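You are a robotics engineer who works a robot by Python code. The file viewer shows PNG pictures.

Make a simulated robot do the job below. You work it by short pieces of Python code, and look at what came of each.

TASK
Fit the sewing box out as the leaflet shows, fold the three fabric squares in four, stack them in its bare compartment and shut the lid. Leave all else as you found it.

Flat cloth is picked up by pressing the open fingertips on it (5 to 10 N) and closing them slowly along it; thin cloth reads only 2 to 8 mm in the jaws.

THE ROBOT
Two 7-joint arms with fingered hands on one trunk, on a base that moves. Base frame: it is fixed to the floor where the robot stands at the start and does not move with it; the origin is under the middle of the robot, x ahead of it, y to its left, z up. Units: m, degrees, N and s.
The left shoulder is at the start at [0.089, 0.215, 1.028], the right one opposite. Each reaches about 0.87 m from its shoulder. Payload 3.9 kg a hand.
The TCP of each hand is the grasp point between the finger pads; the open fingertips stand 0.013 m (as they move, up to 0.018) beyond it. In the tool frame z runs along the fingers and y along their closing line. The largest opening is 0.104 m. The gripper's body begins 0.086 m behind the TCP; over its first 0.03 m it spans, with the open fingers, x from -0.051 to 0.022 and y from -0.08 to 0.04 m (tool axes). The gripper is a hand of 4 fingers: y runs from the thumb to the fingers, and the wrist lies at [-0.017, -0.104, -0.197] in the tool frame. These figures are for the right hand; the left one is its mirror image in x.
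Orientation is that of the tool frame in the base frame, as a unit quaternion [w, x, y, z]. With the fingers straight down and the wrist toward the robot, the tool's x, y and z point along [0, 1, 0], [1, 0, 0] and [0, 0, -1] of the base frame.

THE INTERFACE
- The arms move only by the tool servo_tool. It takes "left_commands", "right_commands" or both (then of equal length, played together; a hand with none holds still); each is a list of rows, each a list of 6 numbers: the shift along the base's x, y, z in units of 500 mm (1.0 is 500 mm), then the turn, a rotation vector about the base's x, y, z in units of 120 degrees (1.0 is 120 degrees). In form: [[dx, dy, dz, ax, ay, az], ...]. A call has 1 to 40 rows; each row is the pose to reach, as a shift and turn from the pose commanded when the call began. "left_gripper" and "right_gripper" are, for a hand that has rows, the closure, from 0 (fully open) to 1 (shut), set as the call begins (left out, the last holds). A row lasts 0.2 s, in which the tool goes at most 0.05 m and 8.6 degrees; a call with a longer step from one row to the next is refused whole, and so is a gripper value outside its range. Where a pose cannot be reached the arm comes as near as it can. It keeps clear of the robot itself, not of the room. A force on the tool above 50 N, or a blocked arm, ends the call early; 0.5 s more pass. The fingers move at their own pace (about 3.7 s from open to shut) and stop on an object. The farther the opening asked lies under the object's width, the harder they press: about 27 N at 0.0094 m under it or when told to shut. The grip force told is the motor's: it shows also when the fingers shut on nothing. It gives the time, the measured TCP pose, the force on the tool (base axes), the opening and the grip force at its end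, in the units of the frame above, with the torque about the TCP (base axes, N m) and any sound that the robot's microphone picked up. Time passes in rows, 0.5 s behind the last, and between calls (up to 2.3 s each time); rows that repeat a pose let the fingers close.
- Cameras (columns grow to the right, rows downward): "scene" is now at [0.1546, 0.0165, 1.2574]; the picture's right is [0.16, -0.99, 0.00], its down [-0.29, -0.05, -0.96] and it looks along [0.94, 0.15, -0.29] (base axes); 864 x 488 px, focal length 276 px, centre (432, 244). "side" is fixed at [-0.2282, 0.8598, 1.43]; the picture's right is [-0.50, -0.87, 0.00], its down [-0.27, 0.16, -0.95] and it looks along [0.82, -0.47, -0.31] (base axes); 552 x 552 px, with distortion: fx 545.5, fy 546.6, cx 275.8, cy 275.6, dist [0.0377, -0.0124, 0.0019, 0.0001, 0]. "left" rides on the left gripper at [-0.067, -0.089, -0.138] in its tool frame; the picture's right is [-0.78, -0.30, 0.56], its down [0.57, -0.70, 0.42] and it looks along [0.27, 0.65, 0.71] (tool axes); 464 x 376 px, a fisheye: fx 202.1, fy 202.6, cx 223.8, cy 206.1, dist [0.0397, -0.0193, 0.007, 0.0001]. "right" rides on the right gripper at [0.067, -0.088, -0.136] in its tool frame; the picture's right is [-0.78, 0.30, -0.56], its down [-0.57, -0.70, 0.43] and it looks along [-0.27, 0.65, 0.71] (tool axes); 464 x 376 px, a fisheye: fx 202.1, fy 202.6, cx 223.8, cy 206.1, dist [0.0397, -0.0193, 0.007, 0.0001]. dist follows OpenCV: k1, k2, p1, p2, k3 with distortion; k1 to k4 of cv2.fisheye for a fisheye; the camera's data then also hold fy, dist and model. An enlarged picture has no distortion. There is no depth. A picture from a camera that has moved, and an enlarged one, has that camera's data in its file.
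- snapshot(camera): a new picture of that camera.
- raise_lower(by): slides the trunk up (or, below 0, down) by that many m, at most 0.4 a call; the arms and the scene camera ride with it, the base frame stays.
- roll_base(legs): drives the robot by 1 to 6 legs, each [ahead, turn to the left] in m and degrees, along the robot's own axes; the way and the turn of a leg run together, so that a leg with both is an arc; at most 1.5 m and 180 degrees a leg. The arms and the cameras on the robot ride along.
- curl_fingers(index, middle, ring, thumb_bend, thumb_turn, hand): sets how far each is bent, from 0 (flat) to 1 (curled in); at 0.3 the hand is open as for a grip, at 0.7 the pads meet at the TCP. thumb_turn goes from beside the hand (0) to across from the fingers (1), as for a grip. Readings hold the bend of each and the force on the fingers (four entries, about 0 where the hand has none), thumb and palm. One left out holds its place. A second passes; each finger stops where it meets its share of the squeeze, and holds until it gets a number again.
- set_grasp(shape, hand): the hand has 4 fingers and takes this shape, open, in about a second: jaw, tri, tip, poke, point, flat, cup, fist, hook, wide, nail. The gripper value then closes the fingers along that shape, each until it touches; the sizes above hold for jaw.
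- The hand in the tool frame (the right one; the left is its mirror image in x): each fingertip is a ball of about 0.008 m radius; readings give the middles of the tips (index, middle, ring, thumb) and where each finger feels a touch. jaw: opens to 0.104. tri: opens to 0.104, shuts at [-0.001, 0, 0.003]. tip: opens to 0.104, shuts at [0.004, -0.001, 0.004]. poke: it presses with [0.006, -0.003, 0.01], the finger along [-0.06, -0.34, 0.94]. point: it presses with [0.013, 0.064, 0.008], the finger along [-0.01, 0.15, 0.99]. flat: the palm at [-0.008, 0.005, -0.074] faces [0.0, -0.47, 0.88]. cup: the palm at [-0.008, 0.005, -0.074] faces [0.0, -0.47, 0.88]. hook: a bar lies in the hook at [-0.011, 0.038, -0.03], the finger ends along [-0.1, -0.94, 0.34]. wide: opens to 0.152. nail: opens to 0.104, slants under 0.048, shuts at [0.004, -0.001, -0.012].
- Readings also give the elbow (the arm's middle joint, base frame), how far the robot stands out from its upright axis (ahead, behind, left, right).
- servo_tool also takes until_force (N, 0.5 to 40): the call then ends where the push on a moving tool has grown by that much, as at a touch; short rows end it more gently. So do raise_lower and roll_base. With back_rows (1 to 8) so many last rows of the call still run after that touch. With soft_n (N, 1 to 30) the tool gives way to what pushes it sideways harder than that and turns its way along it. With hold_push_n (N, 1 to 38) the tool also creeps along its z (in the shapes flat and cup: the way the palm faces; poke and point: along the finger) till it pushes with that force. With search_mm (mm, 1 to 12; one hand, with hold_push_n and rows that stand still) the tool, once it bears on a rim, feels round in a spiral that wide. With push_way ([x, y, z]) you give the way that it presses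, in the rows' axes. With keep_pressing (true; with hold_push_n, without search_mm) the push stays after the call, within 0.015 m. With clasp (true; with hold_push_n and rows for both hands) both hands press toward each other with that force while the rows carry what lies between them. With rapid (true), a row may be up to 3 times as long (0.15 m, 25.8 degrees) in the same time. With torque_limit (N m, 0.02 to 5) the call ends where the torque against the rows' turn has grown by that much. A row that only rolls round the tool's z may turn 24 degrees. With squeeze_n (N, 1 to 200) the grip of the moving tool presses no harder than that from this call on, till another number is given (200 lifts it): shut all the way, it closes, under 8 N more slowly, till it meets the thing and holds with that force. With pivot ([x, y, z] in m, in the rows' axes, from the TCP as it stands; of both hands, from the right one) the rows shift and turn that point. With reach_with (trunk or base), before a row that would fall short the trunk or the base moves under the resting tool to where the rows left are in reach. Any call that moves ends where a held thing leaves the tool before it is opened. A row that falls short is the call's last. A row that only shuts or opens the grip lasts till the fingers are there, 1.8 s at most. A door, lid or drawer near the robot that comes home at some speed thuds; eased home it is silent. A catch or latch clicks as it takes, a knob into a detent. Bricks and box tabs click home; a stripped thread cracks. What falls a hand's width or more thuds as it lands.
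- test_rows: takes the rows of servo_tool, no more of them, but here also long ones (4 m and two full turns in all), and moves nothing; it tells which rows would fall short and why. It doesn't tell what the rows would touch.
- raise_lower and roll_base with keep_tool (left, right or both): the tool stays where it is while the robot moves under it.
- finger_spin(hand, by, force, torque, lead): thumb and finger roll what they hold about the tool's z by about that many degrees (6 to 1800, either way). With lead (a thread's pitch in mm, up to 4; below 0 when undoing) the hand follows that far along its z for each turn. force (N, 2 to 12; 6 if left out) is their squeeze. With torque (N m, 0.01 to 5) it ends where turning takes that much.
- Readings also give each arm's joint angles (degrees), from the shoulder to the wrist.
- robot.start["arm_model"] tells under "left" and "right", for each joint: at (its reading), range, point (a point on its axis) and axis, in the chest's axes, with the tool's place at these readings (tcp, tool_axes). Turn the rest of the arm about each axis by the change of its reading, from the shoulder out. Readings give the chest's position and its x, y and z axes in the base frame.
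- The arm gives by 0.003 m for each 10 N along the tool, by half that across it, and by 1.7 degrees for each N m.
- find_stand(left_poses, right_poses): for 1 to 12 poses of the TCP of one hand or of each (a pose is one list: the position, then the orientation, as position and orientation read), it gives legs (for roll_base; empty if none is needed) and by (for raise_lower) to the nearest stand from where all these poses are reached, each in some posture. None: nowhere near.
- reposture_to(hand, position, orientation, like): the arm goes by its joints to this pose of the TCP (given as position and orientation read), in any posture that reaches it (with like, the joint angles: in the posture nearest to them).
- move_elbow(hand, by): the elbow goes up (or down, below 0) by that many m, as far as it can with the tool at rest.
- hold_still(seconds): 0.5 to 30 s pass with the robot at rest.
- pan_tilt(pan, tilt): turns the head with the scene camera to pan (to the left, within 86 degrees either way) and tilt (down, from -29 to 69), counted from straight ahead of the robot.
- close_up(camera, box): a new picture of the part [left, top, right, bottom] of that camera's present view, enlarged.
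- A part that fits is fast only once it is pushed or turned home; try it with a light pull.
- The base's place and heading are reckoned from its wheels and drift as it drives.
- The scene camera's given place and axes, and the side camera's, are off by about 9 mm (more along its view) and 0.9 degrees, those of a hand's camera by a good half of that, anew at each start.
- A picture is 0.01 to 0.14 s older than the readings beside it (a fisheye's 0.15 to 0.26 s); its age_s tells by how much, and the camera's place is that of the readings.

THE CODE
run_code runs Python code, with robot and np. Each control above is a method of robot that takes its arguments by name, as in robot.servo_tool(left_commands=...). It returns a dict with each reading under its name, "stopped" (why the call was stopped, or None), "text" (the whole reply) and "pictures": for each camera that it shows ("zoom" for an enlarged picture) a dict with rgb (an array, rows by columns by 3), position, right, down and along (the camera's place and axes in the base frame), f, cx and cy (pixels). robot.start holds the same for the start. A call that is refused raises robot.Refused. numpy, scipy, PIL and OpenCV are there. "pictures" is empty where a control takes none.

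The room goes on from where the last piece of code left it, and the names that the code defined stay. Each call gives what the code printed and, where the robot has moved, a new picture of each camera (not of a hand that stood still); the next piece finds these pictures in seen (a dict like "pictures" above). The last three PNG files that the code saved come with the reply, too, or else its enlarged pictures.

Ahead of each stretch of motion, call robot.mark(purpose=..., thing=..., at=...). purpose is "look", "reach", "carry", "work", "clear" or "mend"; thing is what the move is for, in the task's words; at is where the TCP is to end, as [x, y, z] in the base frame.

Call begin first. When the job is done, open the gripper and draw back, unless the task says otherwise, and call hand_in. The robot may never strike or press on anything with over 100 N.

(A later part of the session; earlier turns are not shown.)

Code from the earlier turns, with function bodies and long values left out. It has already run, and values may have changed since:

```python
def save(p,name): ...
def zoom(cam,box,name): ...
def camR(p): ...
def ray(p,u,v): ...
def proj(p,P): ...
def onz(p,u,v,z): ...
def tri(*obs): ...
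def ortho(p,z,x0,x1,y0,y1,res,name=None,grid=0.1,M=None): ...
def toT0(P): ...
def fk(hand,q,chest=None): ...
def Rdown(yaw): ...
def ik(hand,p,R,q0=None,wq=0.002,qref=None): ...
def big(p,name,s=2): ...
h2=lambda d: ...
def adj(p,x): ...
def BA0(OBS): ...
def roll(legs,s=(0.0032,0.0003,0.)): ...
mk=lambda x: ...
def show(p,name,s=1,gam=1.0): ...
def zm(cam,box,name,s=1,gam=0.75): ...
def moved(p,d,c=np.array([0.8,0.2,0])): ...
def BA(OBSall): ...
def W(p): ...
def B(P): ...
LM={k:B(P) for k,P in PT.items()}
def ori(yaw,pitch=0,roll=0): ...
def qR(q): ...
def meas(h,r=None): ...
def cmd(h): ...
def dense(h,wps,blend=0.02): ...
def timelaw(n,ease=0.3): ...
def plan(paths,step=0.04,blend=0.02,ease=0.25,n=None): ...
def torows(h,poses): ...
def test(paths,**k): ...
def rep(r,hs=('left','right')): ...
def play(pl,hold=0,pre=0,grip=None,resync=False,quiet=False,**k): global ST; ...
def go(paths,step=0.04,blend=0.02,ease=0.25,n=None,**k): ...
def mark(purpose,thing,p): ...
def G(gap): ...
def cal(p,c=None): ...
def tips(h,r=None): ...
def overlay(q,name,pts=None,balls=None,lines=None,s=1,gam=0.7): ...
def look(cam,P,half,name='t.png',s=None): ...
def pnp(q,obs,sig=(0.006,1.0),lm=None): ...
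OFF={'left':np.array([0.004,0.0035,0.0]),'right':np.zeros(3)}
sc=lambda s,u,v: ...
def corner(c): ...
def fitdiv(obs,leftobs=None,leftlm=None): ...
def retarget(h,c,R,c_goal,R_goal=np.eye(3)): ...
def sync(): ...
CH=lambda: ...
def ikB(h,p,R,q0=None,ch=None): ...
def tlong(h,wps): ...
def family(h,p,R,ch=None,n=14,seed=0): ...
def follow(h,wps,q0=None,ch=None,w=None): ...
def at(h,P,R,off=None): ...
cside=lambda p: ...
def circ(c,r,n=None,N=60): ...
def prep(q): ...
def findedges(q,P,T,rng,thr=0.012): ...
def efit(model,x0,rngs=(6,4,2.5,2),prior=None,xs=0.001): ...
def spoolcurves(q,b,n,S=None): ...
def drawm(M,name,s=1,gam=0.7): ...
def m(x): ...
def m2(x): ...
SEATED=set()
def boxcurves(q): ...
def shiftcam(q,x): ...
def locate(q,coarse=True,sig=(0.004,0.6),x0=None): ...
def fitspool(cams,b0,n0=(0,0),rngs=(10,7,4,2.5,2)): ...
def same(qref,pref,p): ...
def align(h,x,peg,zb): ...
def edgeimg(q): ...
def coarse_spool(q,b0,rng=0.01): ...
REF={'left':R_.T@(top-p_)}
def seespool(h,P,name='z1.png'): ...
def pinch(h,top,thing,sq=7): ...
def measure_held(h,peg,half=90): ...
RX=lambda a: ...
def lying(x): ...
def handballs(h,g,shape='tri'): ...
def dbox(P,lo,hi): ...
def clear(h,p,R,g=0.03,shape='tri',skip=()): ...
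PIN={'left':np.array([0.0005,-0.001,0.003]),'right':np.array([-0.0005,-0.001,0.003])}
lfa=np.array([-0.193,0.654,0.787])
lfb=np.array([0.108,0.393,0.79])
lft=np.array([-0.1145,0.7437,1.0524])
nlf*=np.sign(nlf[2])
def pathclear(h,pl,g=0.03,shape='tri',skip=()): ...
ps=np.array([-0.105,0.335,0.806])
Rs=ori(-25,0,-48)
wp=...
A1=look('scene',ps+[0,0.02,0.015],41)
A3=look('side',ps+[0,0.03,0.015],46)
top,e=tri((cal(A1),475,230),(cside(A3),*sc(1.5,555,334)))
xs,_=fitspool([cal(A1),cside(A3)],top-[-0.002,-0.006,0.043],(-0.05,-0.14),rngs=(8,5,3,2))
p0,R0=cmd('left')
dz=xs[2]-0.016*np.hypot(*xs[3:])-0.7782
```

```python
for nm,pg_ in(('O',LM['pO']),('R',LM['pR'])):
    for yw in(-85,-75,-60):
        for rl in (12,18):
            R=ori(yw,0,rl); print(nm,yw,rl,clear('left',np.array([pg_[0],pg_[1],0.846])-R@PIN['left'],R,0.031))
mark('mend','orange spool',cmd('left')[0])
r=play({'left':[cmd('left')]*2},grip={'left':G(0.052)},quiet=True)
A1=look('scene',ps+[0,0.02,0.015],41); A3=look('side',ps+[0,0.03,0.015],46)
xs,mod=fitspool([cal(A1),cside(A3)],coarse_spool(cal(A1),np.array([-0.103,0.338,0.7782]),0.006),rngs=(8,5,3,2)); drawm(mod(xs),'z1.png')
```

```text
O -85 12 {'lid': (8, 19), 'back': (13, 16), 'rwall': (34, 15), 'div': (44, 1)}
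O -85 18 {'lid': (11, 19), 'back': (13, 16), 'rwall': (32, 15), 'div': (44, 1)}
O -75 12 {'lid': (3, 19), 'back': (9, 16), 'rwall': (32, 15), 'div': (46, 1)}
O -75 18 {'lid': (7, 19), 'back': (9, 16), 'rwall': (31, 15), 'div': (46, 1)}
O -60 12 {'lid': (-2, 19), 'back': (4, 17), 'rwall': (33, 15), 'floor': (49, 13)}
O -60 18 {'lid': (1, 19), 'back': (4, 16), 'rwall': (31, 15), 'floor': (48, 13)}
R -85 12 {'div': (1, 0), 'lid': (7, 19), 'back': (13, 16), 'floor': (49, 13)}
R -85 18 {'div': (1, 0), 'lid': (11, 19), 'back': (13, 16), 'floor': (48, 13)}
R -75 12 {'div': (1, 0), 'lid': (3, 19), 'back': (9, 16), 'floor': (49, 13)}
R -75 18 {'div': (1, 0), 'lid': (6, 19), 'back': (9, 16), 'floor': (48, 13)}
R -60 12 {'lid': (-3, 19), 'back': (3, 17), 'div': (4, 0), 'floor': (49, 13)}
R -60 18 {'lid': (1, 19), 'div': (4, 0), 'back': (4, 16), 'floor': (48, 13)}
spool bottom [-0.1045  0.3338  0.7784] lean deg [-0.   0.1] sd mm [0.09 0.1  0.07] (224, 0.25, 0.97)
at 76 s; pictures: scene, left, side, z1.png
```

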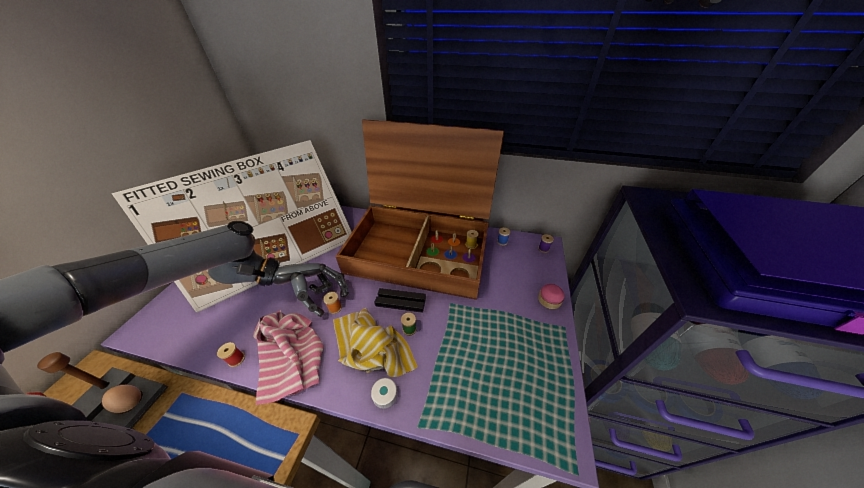

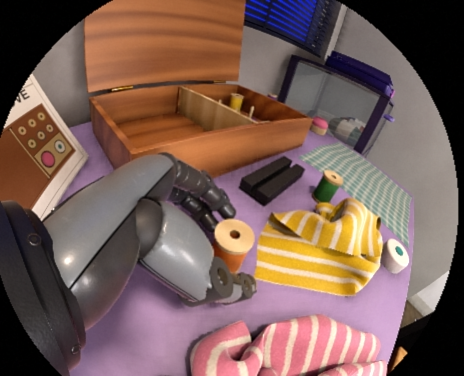

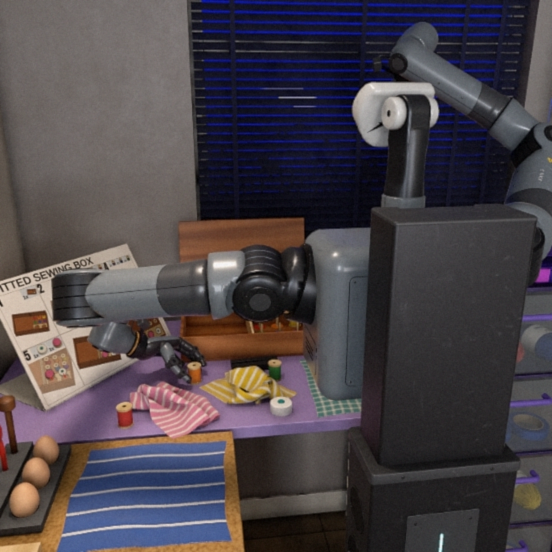

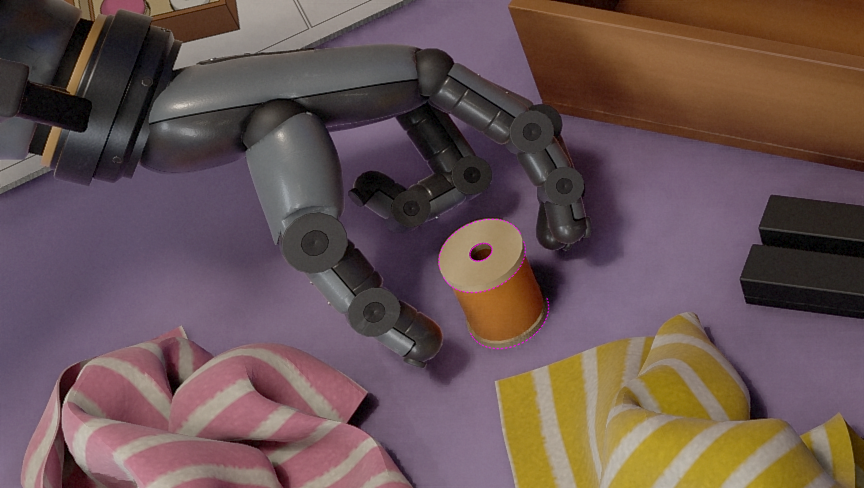

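```python
P=np.array([xs[0],xs[1],0.822]); Ro=ori(-80,0,17); p0,R0=cmd('left')
wp=[(p0+[0,0,0.04],ori(-28,0,-42)),at('left',P+[0,0,0.04],ori(-60,0,-5)),at('left',P+[0,0,0.022],Ro)]
pathclear('left',plan({'left':wp},blend=0.02)['left'],0.05)
rt=test({'left':wp},step=0.044)
if 'every row' in rt['text']:
    mark('mend','orange spool',wp[-1][0]); r=go({'left':wp},step=0.044)
    top=seespool('left',P); print(r['left_fingertips'])
    A1=look('scene',P,41); overlay(cal(A1),'z2.png',{},tips('left'),s=1,gam=.6)
    A3=look('side',P,46); overlay(cside(A3),'z3.png',{},tips('left'),s=1.5,gam=.6)
```

```text
{'table': (16, 19, 0), 'front': (32, 18, 0), 'lwall': (41, 6, 1), 'floor': (47, 18, 0), 'leaflet': (62, 11, 0), 'holder': (73, 17, 14)}
15 rows: every row is in reach
left fingertips at the last pose, as now bent (base frame): [[0.874, 0.409, 0.841], [0.894, 0.406, 0.846], [0.903, 0.445, 0.908], [0.897, 0.475, 0.845]]
t 79.3 stopped None chest [-0.5501 -0.0096  1.151 ]
  left p [-0.1076  0.3274  0.8477] yaw -80.0 z [ 0.288  0.052 -0.956] off [ 0.8 -0.4  0.5] F [ 0.1 -0.5  0.2] gap 0.0521 grip 0.2 ff [0.1, 0.0, 0.0, 0.0, 0.1, 0.1] 
    q [8.4, 107.0, -29.6, 124.0, 129.8, -32.3, -82.6] elbow [-0.46  0.49  1.23]
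  >> left joints allow a turn about the tool's z of: [160.0, -70.0]
spool bottom [-0.1061  0.3291  0.7833] lean deg [0.2 1. ] sd mm [0.11 0.08 0.15] (114, 0.21, 0.98)
top [-0.1059  0.3298  0.8268] off [ 1.4  4.  -4.8]
[[-0.0098, 0.0341, 0.0031], [0.0113, 0.0333, 0.0057], [0.0304, -0.0065, -0.0539], [-0.0003, -0.0352, 0.0036]]
at 79 s; pictures: scene, left, side, z1.png, z2.png, z3.png
```

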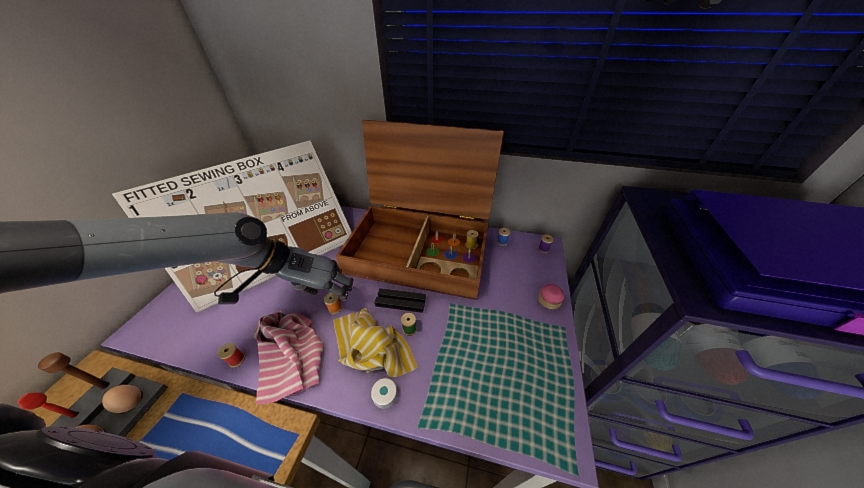

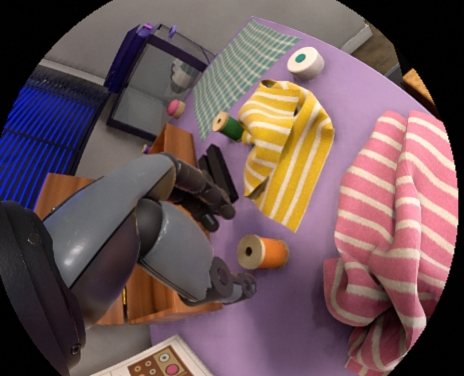

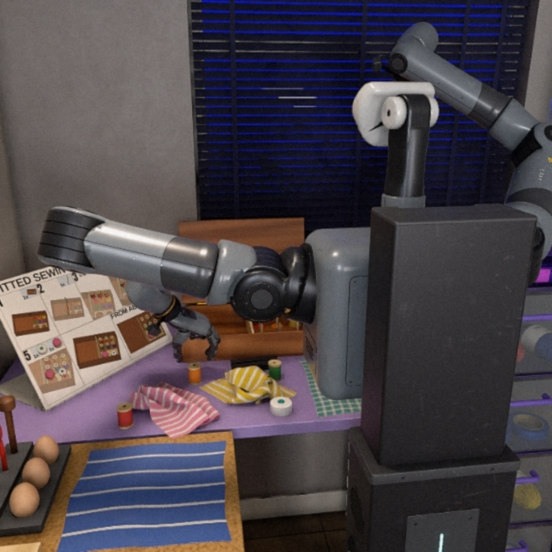

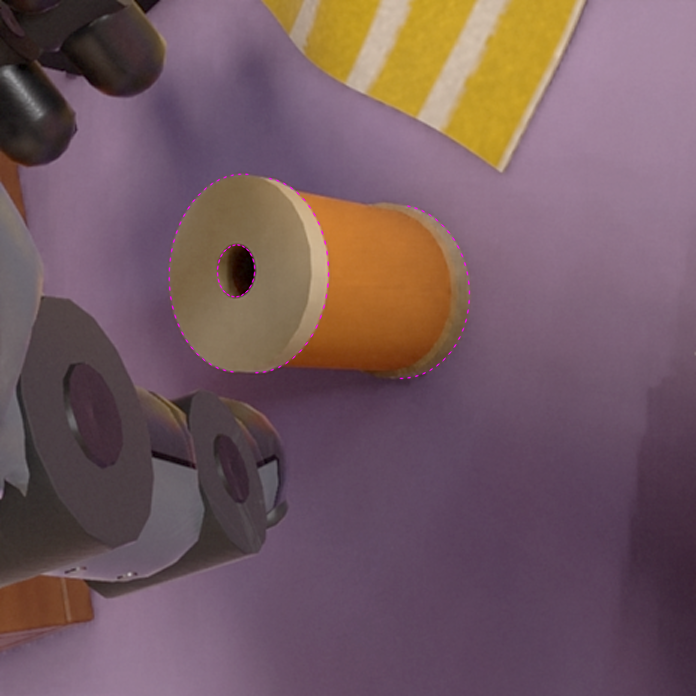

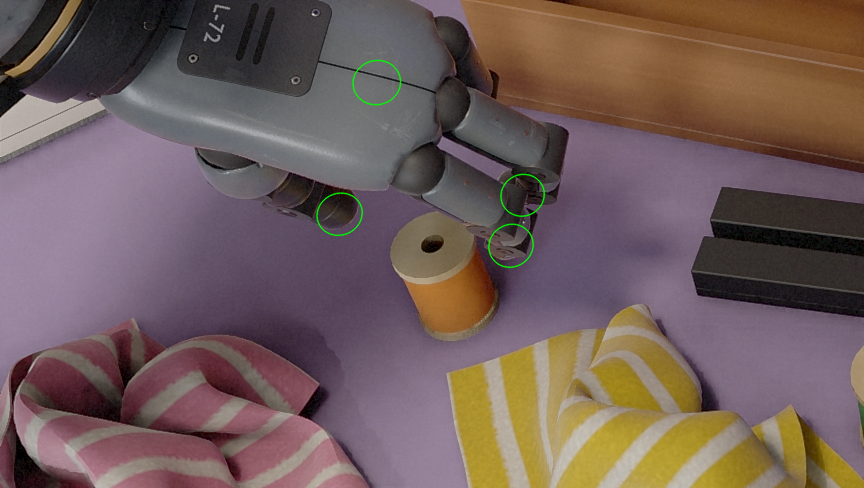

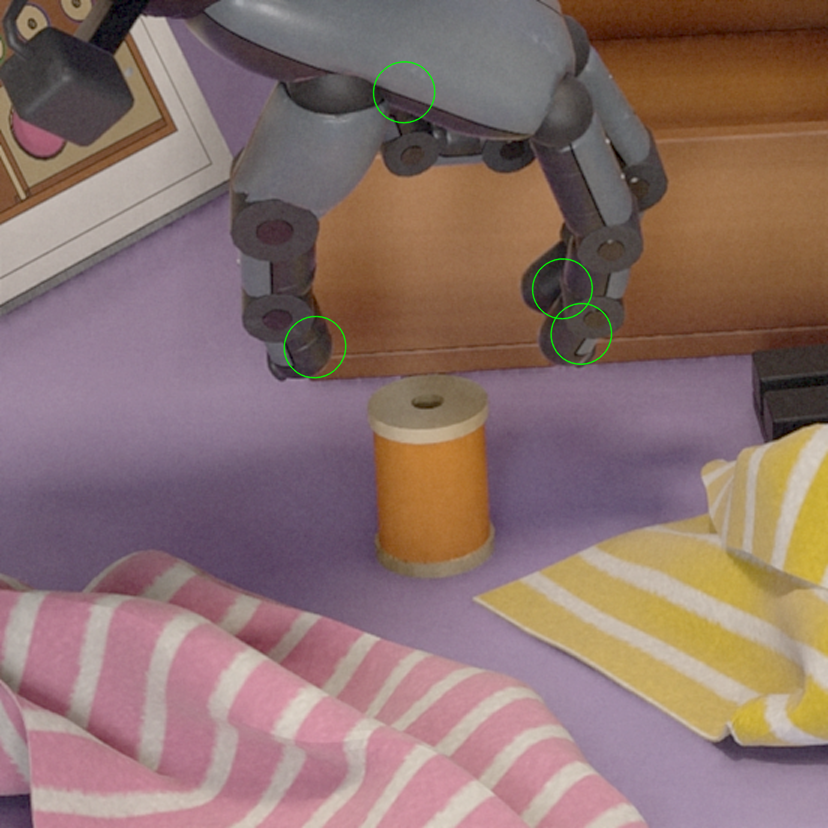

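```python
def grab(h,P,R,off,thing,purpose='reach',depth=0.011,sq=9,gap=0.04):
    p,_=meas(h); pc,_=cmd(h); t=at(h,np.array(P)-[0,0,depth],R,off); t=(t[0]-0.7*(p-pc),R)
    mark(purpose,thing,t[0]); go({h:[t]},step=0.014,quiet=True,grip={h:G(gap)})
    r=play({h:[cmd(h)]*3},grip={h:1.0},squeeze_n=sq); print(r[h+'_fingertips']); return r
OFF['left']=np.array([0.0012,0.0037,-0.0005])
r=grab('left',P,Ro,OFF['left'],'orange spool','mend')
def heldtop(h,name='z1.png',ref=None):
    p,R=meas(h); g=p+R@PIN[h]; A=look(h,g+[0,0,-0.005],55); q=cal(A)
    x,mod=fitspool([q],coarse_spool(q,g+[0,0,0.015-0.0435],0.007),rngs=(6,4,2.5,2)); drawm(mod(x),name,1.5)
    top=x[:3]+0.0435*np.array([x[3],x[4],1]); print('top in tool',R.T@(top-p)); return R.T@(top-p)
REF['left']=heldtop('left')
```

```text
t 82.7 stopped None chest [-0.55   -0.0095  1.151 ]
  left p [-0.1067  0.3286  0.8144] yaw -80.0 z [ 0.288  0.052 -0.956] off [ 0.6 -0.6  0.5] F [-0.  -0.4  0.2] gap 0.0238 grip 8.2 ff [3.3, 2.5, 0.0, 0.0, 5.8, 0.0] 
    q [7.8, 101.0, -32.3, 122.0, 122.3, -31.7, -80.9] elbow [-0.45  0.5   1.19]
  >> left_mean force: [-0.25, -0.44, 0.31]
  >> left_touch: [[-0.0074, 0.0131, 0.0043], [0.0081, 0.0107, 0.0036], -, [-0.0013, -0.0158, 0.003]]
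  >> right_mean force: [0.02, 0.2, 0.07]
  >> left joints allow a turn about the tool's z of: [160.0, -20.0]
[[-0.0087, 0.0198, 0.0043], [0.0107, 0.0162, 0.0028], [0.0309, -0.0071, -0.0614], [0.0002, -0.0219, 0.0038]]
spool bottom [-0.1075  0.3295  0.7841] lean deg [0.1 1.5] sd mm [0.12 0.09 0.17] (97, 0.25, 0.97)
top in tool [ 0.0036 -0.0021 -0.0127]
at 83 s; pictures: scene, left, side, z1.png
```

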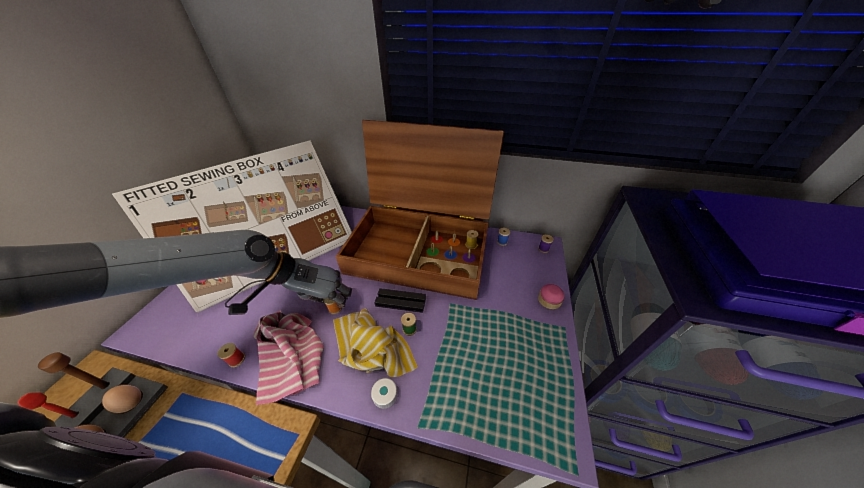

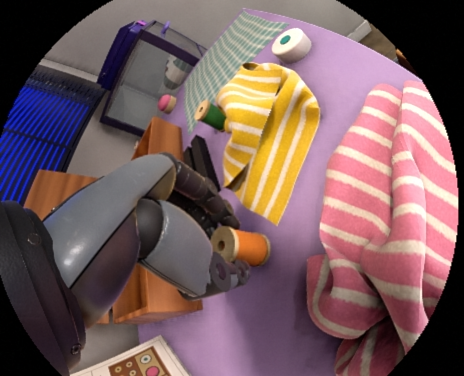

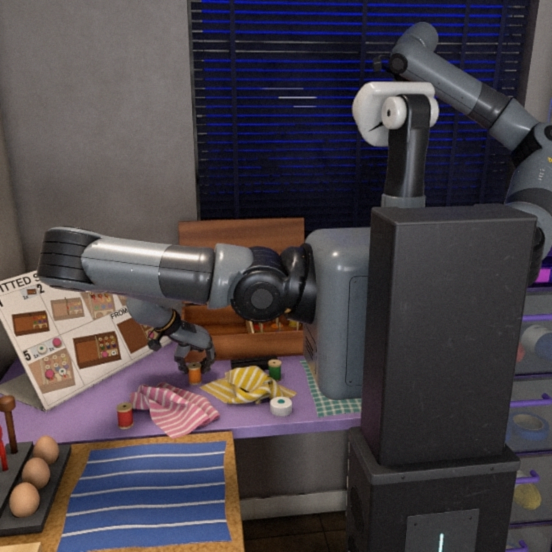

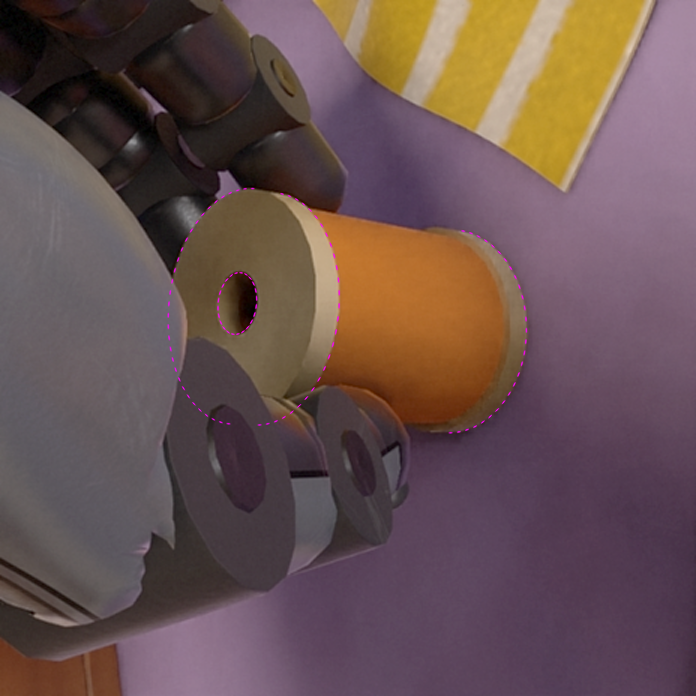

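```python
def carry_to_peg(h,pg,Rp,off,thing,via=None,purpose='carry',lift=0.08):
    p0,R0=cmd(h); d=p0[:2]-pg[:2]; d=np.r_[d/np.linalg.norm(d),0]
    wp=[(p0+[0,0,lift],R0)]+(via or [])+[at(h,np.array([pg[0],pg[1],0.908])+0.025*d,Rp,off),at(h,[pg[0],pg[1],0.860],Rp,off)]
    pathclear(h,plan({h:wp},blend=0.03)[h]); rt=test({h:wp},blend=0.03,step=0.036); assert 'every row' in rt['text']
    mark(purpose,thing,wp[-1][0]); r=go({h:wp},blend=0.03,step=0.036); assert not r['stopped']
    return measure_held(h,pg)
pg=LM['pO']
x=carry_to_peg('left',pg,RX(-0.8)@ori(-82,0,17),[0.004,0.003,-0.001],'orange spool',via=[at('left',[-0.04,0.27,0.915],Ro)])
```

```text
{'lid': (16, 19, 15), 'back': (21, 16, 15), 'table': (29, 13, 0), 'rwall': (38, 14, 15), 'div': (53, 1, 15), 'front': (54, 13, 7)}
18 rows: every row is in reach
left fingertips at the last pose, as now bent (base frame): [[1.058, 0.092, 0.859], [1.076, 0.091, 0.865], [1.081, 0.114, 0.932], [1.075, 0.13, 0.861]]
t 86.8 stopped None chest [-0.55   -0.0096  1.1509]
  left p [0.1832 0.0871 0.8649] yaw -82.1 z [ 0.286  0.027 -0.958] off [ 0.2 -0.5  1.2] F [ 0.  -0.5  0.1] gap 0.0207 grip 8.9 ff [5.3, 2.8, 0.1, 0.0, 8.2, 0.0] 
    q [63.4, 33.5, -50.5, 62.0, 87.8, -57.5, -60.0] elbow [-0.2   0.3   1.07]
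  >> left_touch: [[-0.0077, 0.0133, 0.0041], [0.0075, 0.0096, 0.0029], -, [-0.0007, -0.0161, 0.0033]]
  >> left joints allow a turn about the tool's z of: [20.0, -170.0]
cam shift [ 1.   1.3 -4.9] [ 0.73 -0.52  0.32] (419, 0.25, 0.95)
cam shift [0. 0. 0.] [ 0. -0.  0.] (453, 0.25, 0.99)
spool bottom [0.1849 0.0919 0.8292] lean deg [-0.   1.5] sd mm [0.11 0.08 0.14] (96, 0.24, 0.98)
spool bottom [0.1853 0.0916 0.8286] lean deg [0.3 1.3] sd mm [0.09 0.07 0.1 ] (205, 0.48, 0.88)
to peg [-2.9 -0.1  8. ]
at 87 s; pictures: scene, left, side, z1.png, z2.png
```

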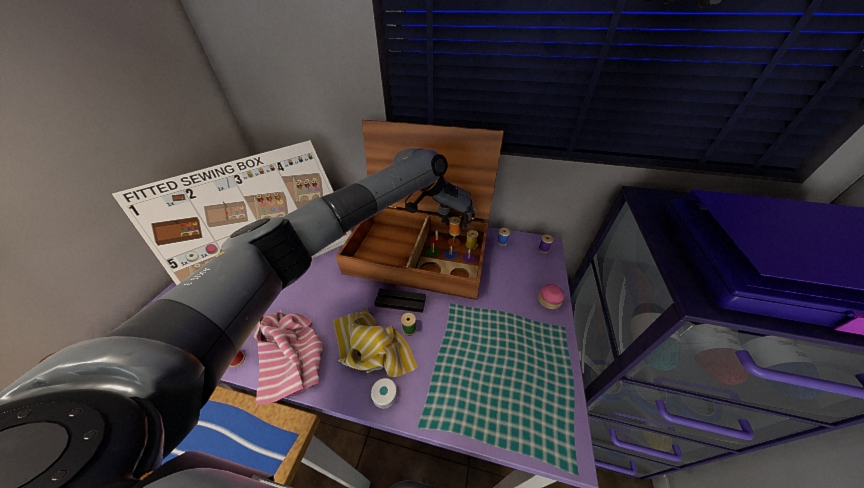

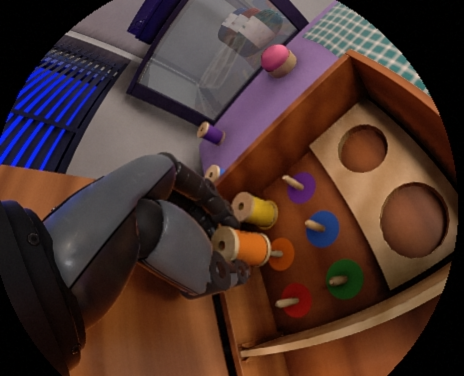

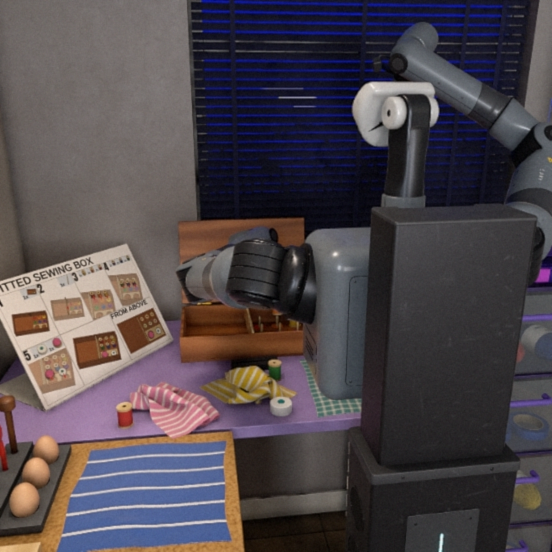

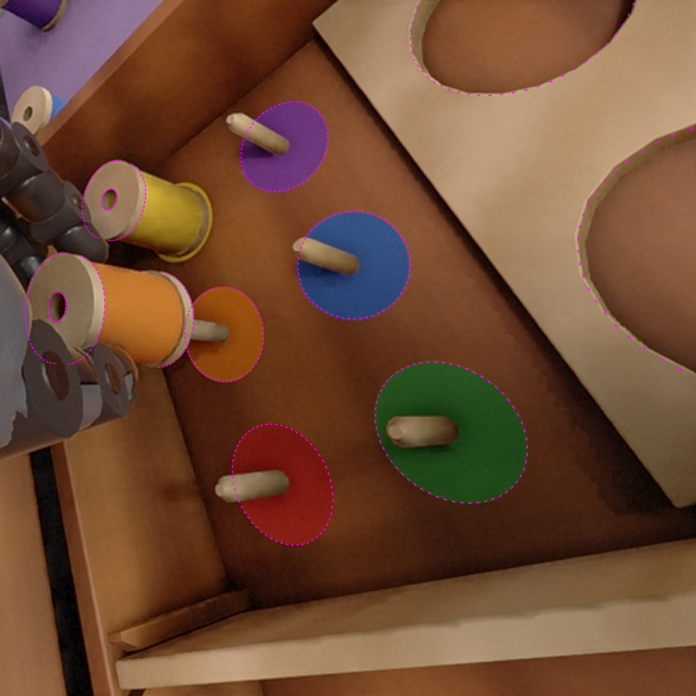

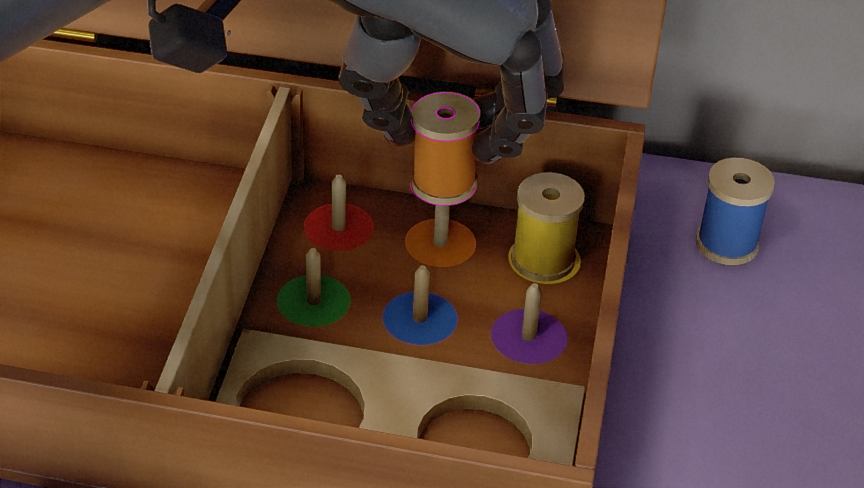

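```python
def insert(h,x,pg,thing,zb=0.808,gap=0.034):
    t1=align(h,x,pg,0.8245); t2=(t1[0]+[0,0,zb-0.8245],t1[1]); mark('carry',thing,t2[0])
    rows=[t1]+[(t1[0]+(t2[0]-t1[0])*t,t1[1]) for t in (.15,.35,.6,.85,1)]
    r=play({h:rows},until_force=3)
    if r['stopped']: return False
    mark('clear',thing,t2[0]); r=play({h:[cmd(h)]*2},grip={h:G(gap)}); return True
ok=insert('left',x,pg,'orange spool')
A1=look('scene',[0.15,0.09,0.82],41); overlay(cal(A1),'z1.png',s=1)
```

```text
t 88.5 stopped None chest [-0.5499 -0.0097  1.1508]
  left p [0.186  0.0861 0.8441] yaw -81.9 z [ 0.291  0.045 -0.956] off [ 0.3 -0.8  1.1] F [-0.1 -0.5  0.1] gap 0.0205 grip 9.1 ff [5.3, 2.7, 0.1, 0.0, 8.2, 0.1] 
    q [63.0, 31.3, -51.3, 58.9, 86.7, -56.2, -61.7] elbow [-0.2   0.29  1.07]
  >> left_touch: [[-0.0072, 0.0125, 0.0039], [0.0081, 0.01, 0.0025], -, [-0.0009, -0.0163, 0.0038]]
  >> left joints allow a turn about the tool's z of: [20.0, -170.0]
t 89.8 stopped None chest [-0.5499 -0.0097  1.1508]
  left p [0.1862 0.0861 0.8439] yaw -81.9 z [ 0.291  0.045 -0.956] off [ 0.5 -0.9  0.9] F [ 0.1 -0.4  0.3] gap 0.0312 grip 0.1 ff [0.1, 0.0, 0.0, 0.0, 0.0, 0.1] 
    q [63.0, 31.2, -51.3, 58.8, 86.7, -56.2, -61.7] elbow [-0.2   0.29  1.07]
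  >> left_mean force: [-0.13, -0.36, 0.21]
  >> right_mean force: [0.11, 0.28, 0.14]
  >> left joints allow a turn about the tool's z of: [20.0, -170.0]
at 90 s; pictures: scene, left, side, z1.png
```

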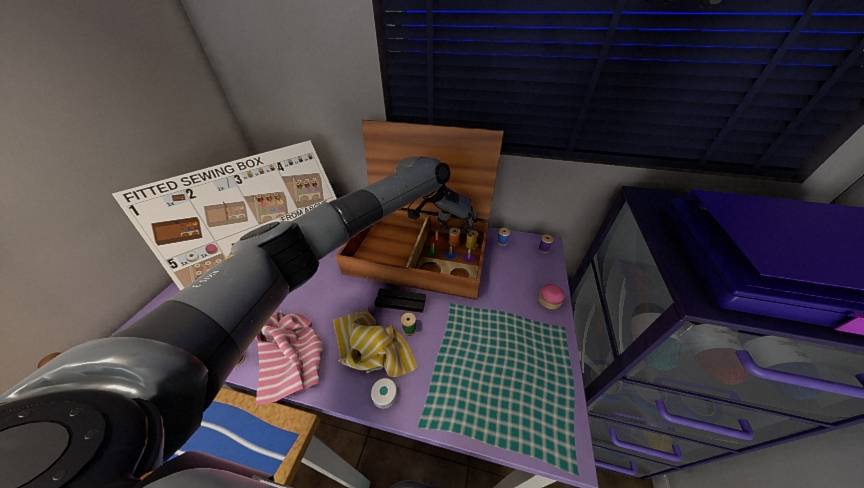

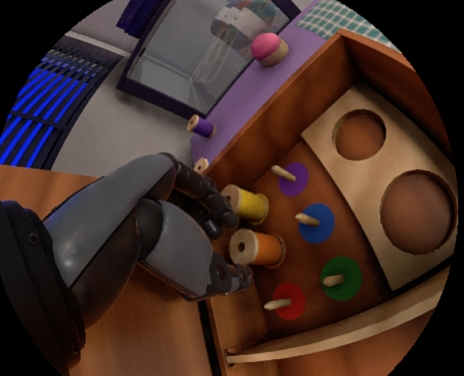

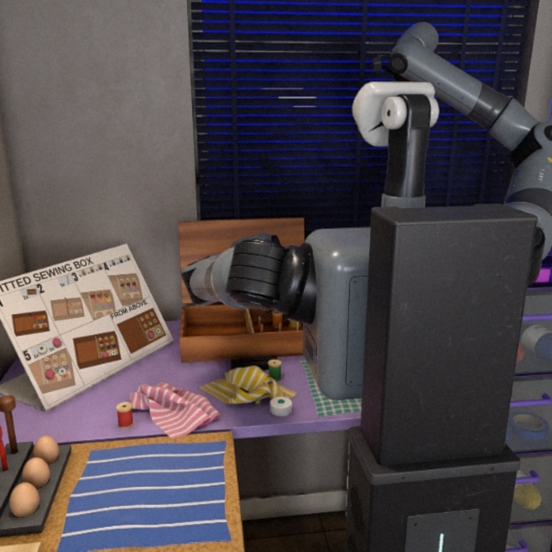

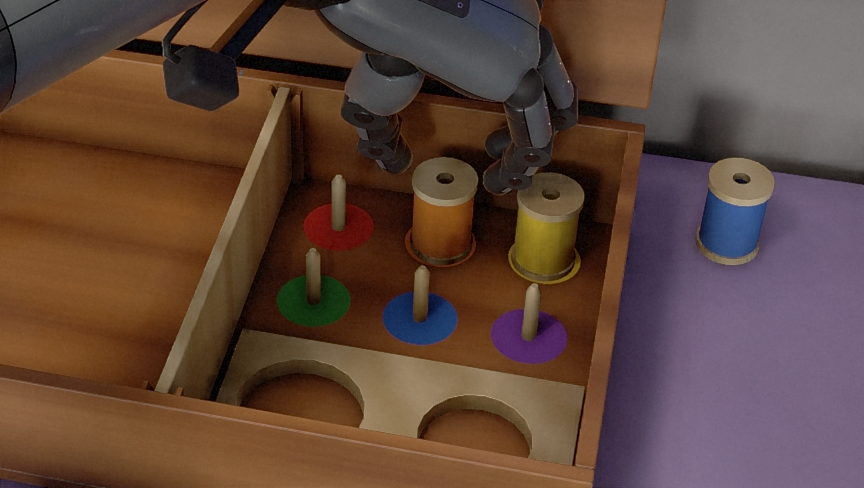

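```python
SEATED.add('O')
P=LM['red'].copy(); Ro=ori(-68,0,17); p0,R0=cmd('left'); OFF['left']=np.array([0.001,0.005,-0.0015])
wp=[(p0+[-0.006,0.004,0.06],R0),at('left',[-0.06,0.30,0.93],ori(-76,0,17)),at('left',P+[0,0,0.085],Ro),at('left',P+[0,0,0.022],Ro)]
pathclear('left',plan({'left':wp},blend=0.03)['left'],0.046)
rt=test({'left':wp},blend=0.03); print(tlong('left',wp+[at('left',P+[0,0,-0.011],Ro)]))
if 'every row' in rt['text']:
    mark('reach','red spool',wp[-1][0]); r=go({'left':wp},blend=0.03,grip={'left':G(0.046)})
    top=seespool('left',P)
    A1=look('scene',P,41); overlay(cal(A1),'z2.png',{},tips('left'),s=1,gam=.6)
    A3=look('side',P,46); overlay(cside(A3),'z3.png',{},tips('left'),s=1.5,gam=.6)
```

```text
{'lid': (12, 19, 0), 'back': (13, 16, 0), 'rwall': (24, 15, 0), 'div': (41, 1, 0), 'table': (55, 13, 22), 'front': (63, 13, 8)}
23 rows: every row is in reach
left fingertips at the last pose, as now bent (base frame): [[0.784, 0.61, 0.843], [0.803, 0.609, 0.849], [0.804, 0.641, 0.912], [0.792, 0.66, 0.846]]
every row is in reach
t 94.8 stopped None chest [-0.55   -0.0094  1.1509]
  left p [-0.2702  0.4708  0.8492] yaw -67.8 z [ 0.275  0.11  -0.955] off [0.5 0.4 0.8] F [-0.1 -0.4  0.6] gap 0.0422 grip 0.0 ff [0.1, 0.1, 0.0, 0.0, 0.0, 0.1] 
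    q [63.9, 137.2, -104.2, 123.4, 155.9, -41.0, -121.6] elbow [-0.58  0.45  1.28]
  >> left joints allow a turn about the tool's z of: [130.0, -30.0]
spool bottom [-0.2686  0.4721  0.7829] lean deg [0.4 1. ] sd mm [0.12 0.07 0.16] (114, 0.24, 1.0)
top [-0.2683  0.4729  0.8264] off [-0.6  3.9 -4.2]
at 95 s; pictures: scene, left, side, z1.png, z2.png, z3.png
```

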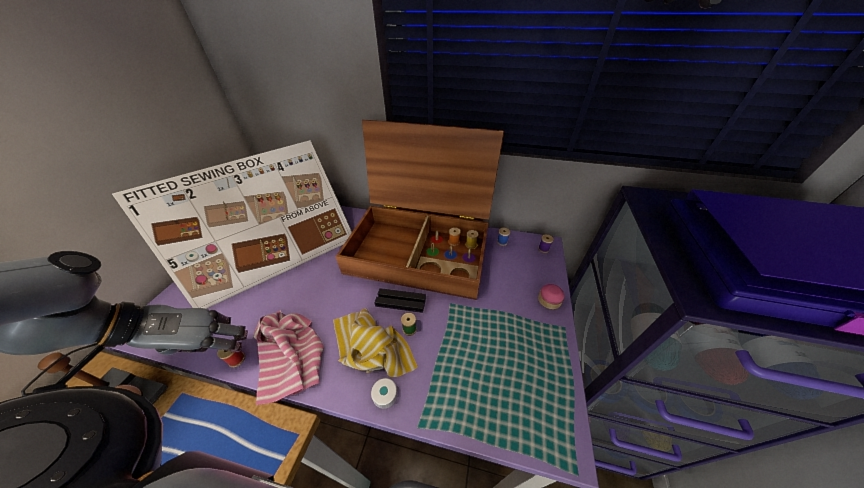

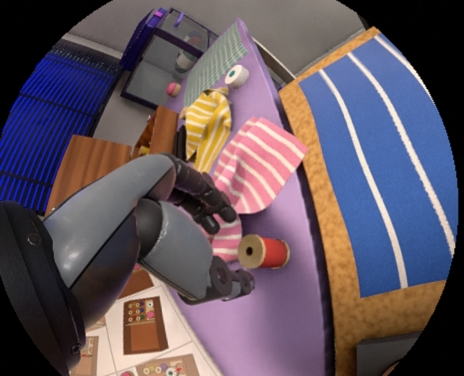

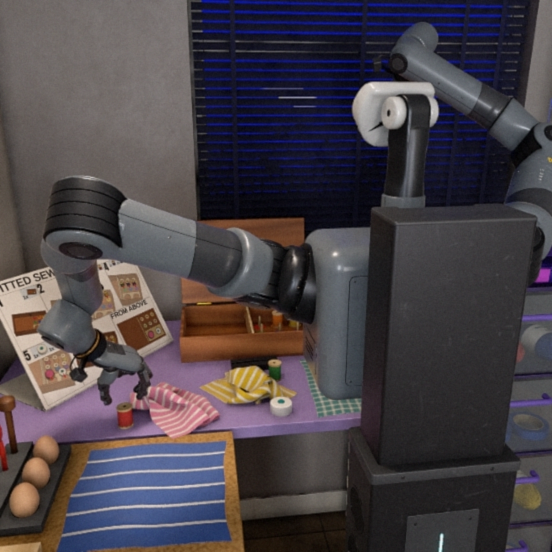

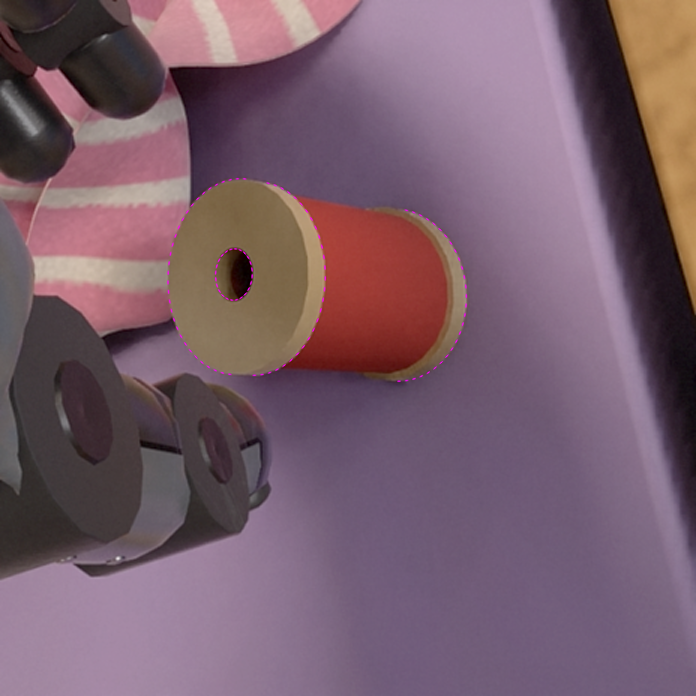

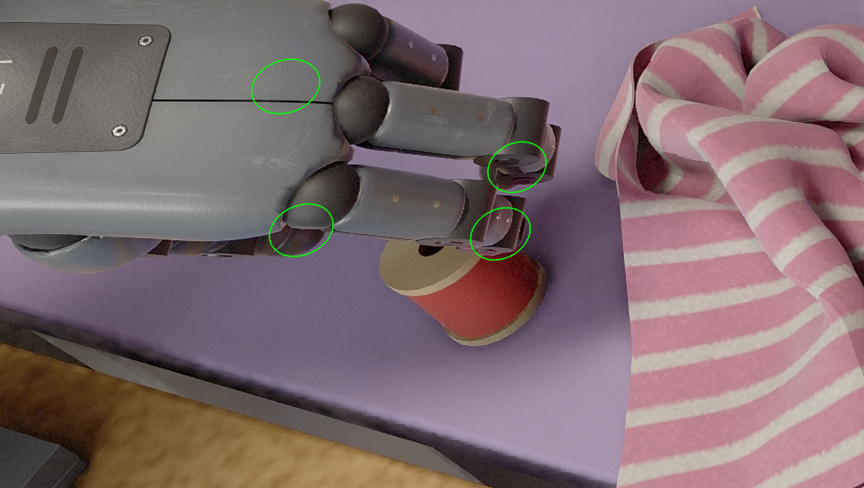

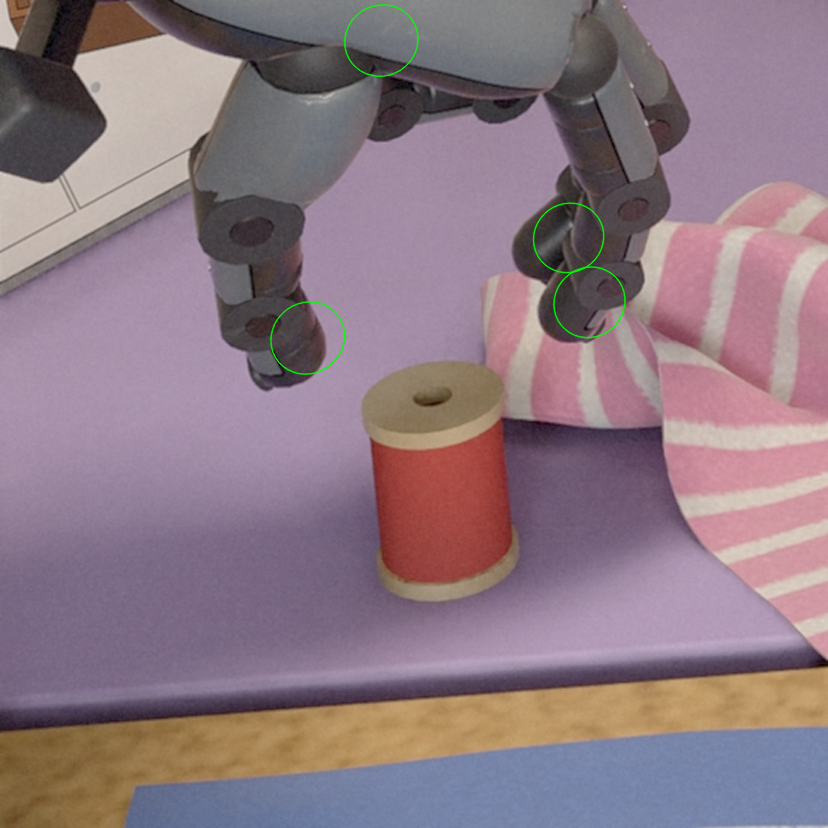

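```python
r=grab('left',P,Ro,[-0.0006,0.0042,-0.001],'red spool',depth=0.0105)
ff=r['left_finger forces']; assert min(ff[0],ff[1],ff[4])>1.0
pg=LM['pR']
x=carry_to_peg('left',pg,RX(0.0)@ori(-72,0,17),[0.0015,0.004,-0.001],'red spool',via=[at('left',[-0.06,0.31,0.92],ori(-72,0,17))])
```

```text
t 97.8 stopped None chest [-0.5501 -0.0096  1.1507]
  left p [-0.2694  0.4705  0.8156] yaw -67.8 z [ 0.275  0.11  -0.955] off [ 0.1 -0.3  0.7] F [ 0.1 -0.5  0.5] gap 0.0246 grip 6.1 ff [3.4, 1.9, 0.1, 0.0, 5.3, 0.0] 
    q [68.2, 132.4, -112.2, 120.4, 155.9, -37.7, -125.0] elbow [-0.56  0.46  1.27]
  >> left_mean force: [-0.13, -0.42, 0.45]
  >> left_touch: [[-0.0062, 0.0135, 0.0046], [0.0071, 0.0127, 0.002], -, [-0.0001, -0.0148, 0.0032]]
  >> right_mean force: [0.17, 0.21, 0.14]
  >> left joints allow a turn about the tool's z of: [150.0, -50.0]
[[-0.0083, 0.0183, 0.0042], [0.0107, 0.0179, 0.0028], [0.03, -0.0074, -0.0611], [-0.0007, -0.0213, 0.0017]]
{'lid': (9, 19, 21), 'div': (12, 0, 21), 'back': (16, 16, 21), 'table': (29, 13, 0), 'wood': (50, 0, 0), 'front': (59, 13, 12)}
24 rows: every row is in reach
left fingertips at the last pose, as now bent (base frame): [[1.084, 0.138, 0.858], [1.101, 0.137, 0.865], [1.103, 0.162, 0.932], [1.093, 0.177, 0.863]]
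t 103.1 stopped None chest [-0.5497 -0.0097  1.1496]
  left p [0.1863 0.1395 0.8645] yaw -71.8 z [ 0.28   0.094 -0.956] off [ 0.3 -0.1  0.8] F [-0.1 -0.5  0.2] gap 0.0222 grip 9.2 ff [4.8, 3.6, 0.1, 0.0, 7.2, 0.0] 
    q [72.5, 46.4, -74.0, 69.1, 101.1, -42.4, -49.1] elbow [-0.21  0.35  1.13]
  >> left_touch: [[-0.0048, 0.0137, 0.0042], [0.0074, 0.0128, 0.0032], -, [0.0013, -0.0146, 0.0027]]
  >> left joints allow a turn about the tool's z of: [30.0, -10.0]
cam shift [ 2.8  3.  -3.4] [ 0.4  -0.09  0.24] (466, 0.27, 0.94)
cam shift [0. 0. 0.] [ 0. -0.  0.] (484, 0.25, 0.94)
spool bottom [0.187  0.1449 0.8308] lean deg [0.7 0.4] sd mm [0.27 0.3  0.27] (57, 0.41, 0.82)
spool bottom [0.189  0.1457 0.8305] lean deg [-1.1 -0.9] sd mm [0.17 0.1  0.13] (127, 0.42, 0.82)
to peg [ 0.5  0.8 10. ]
at 103 s; pictures: scene, left, side, z1.png, z2.png
```

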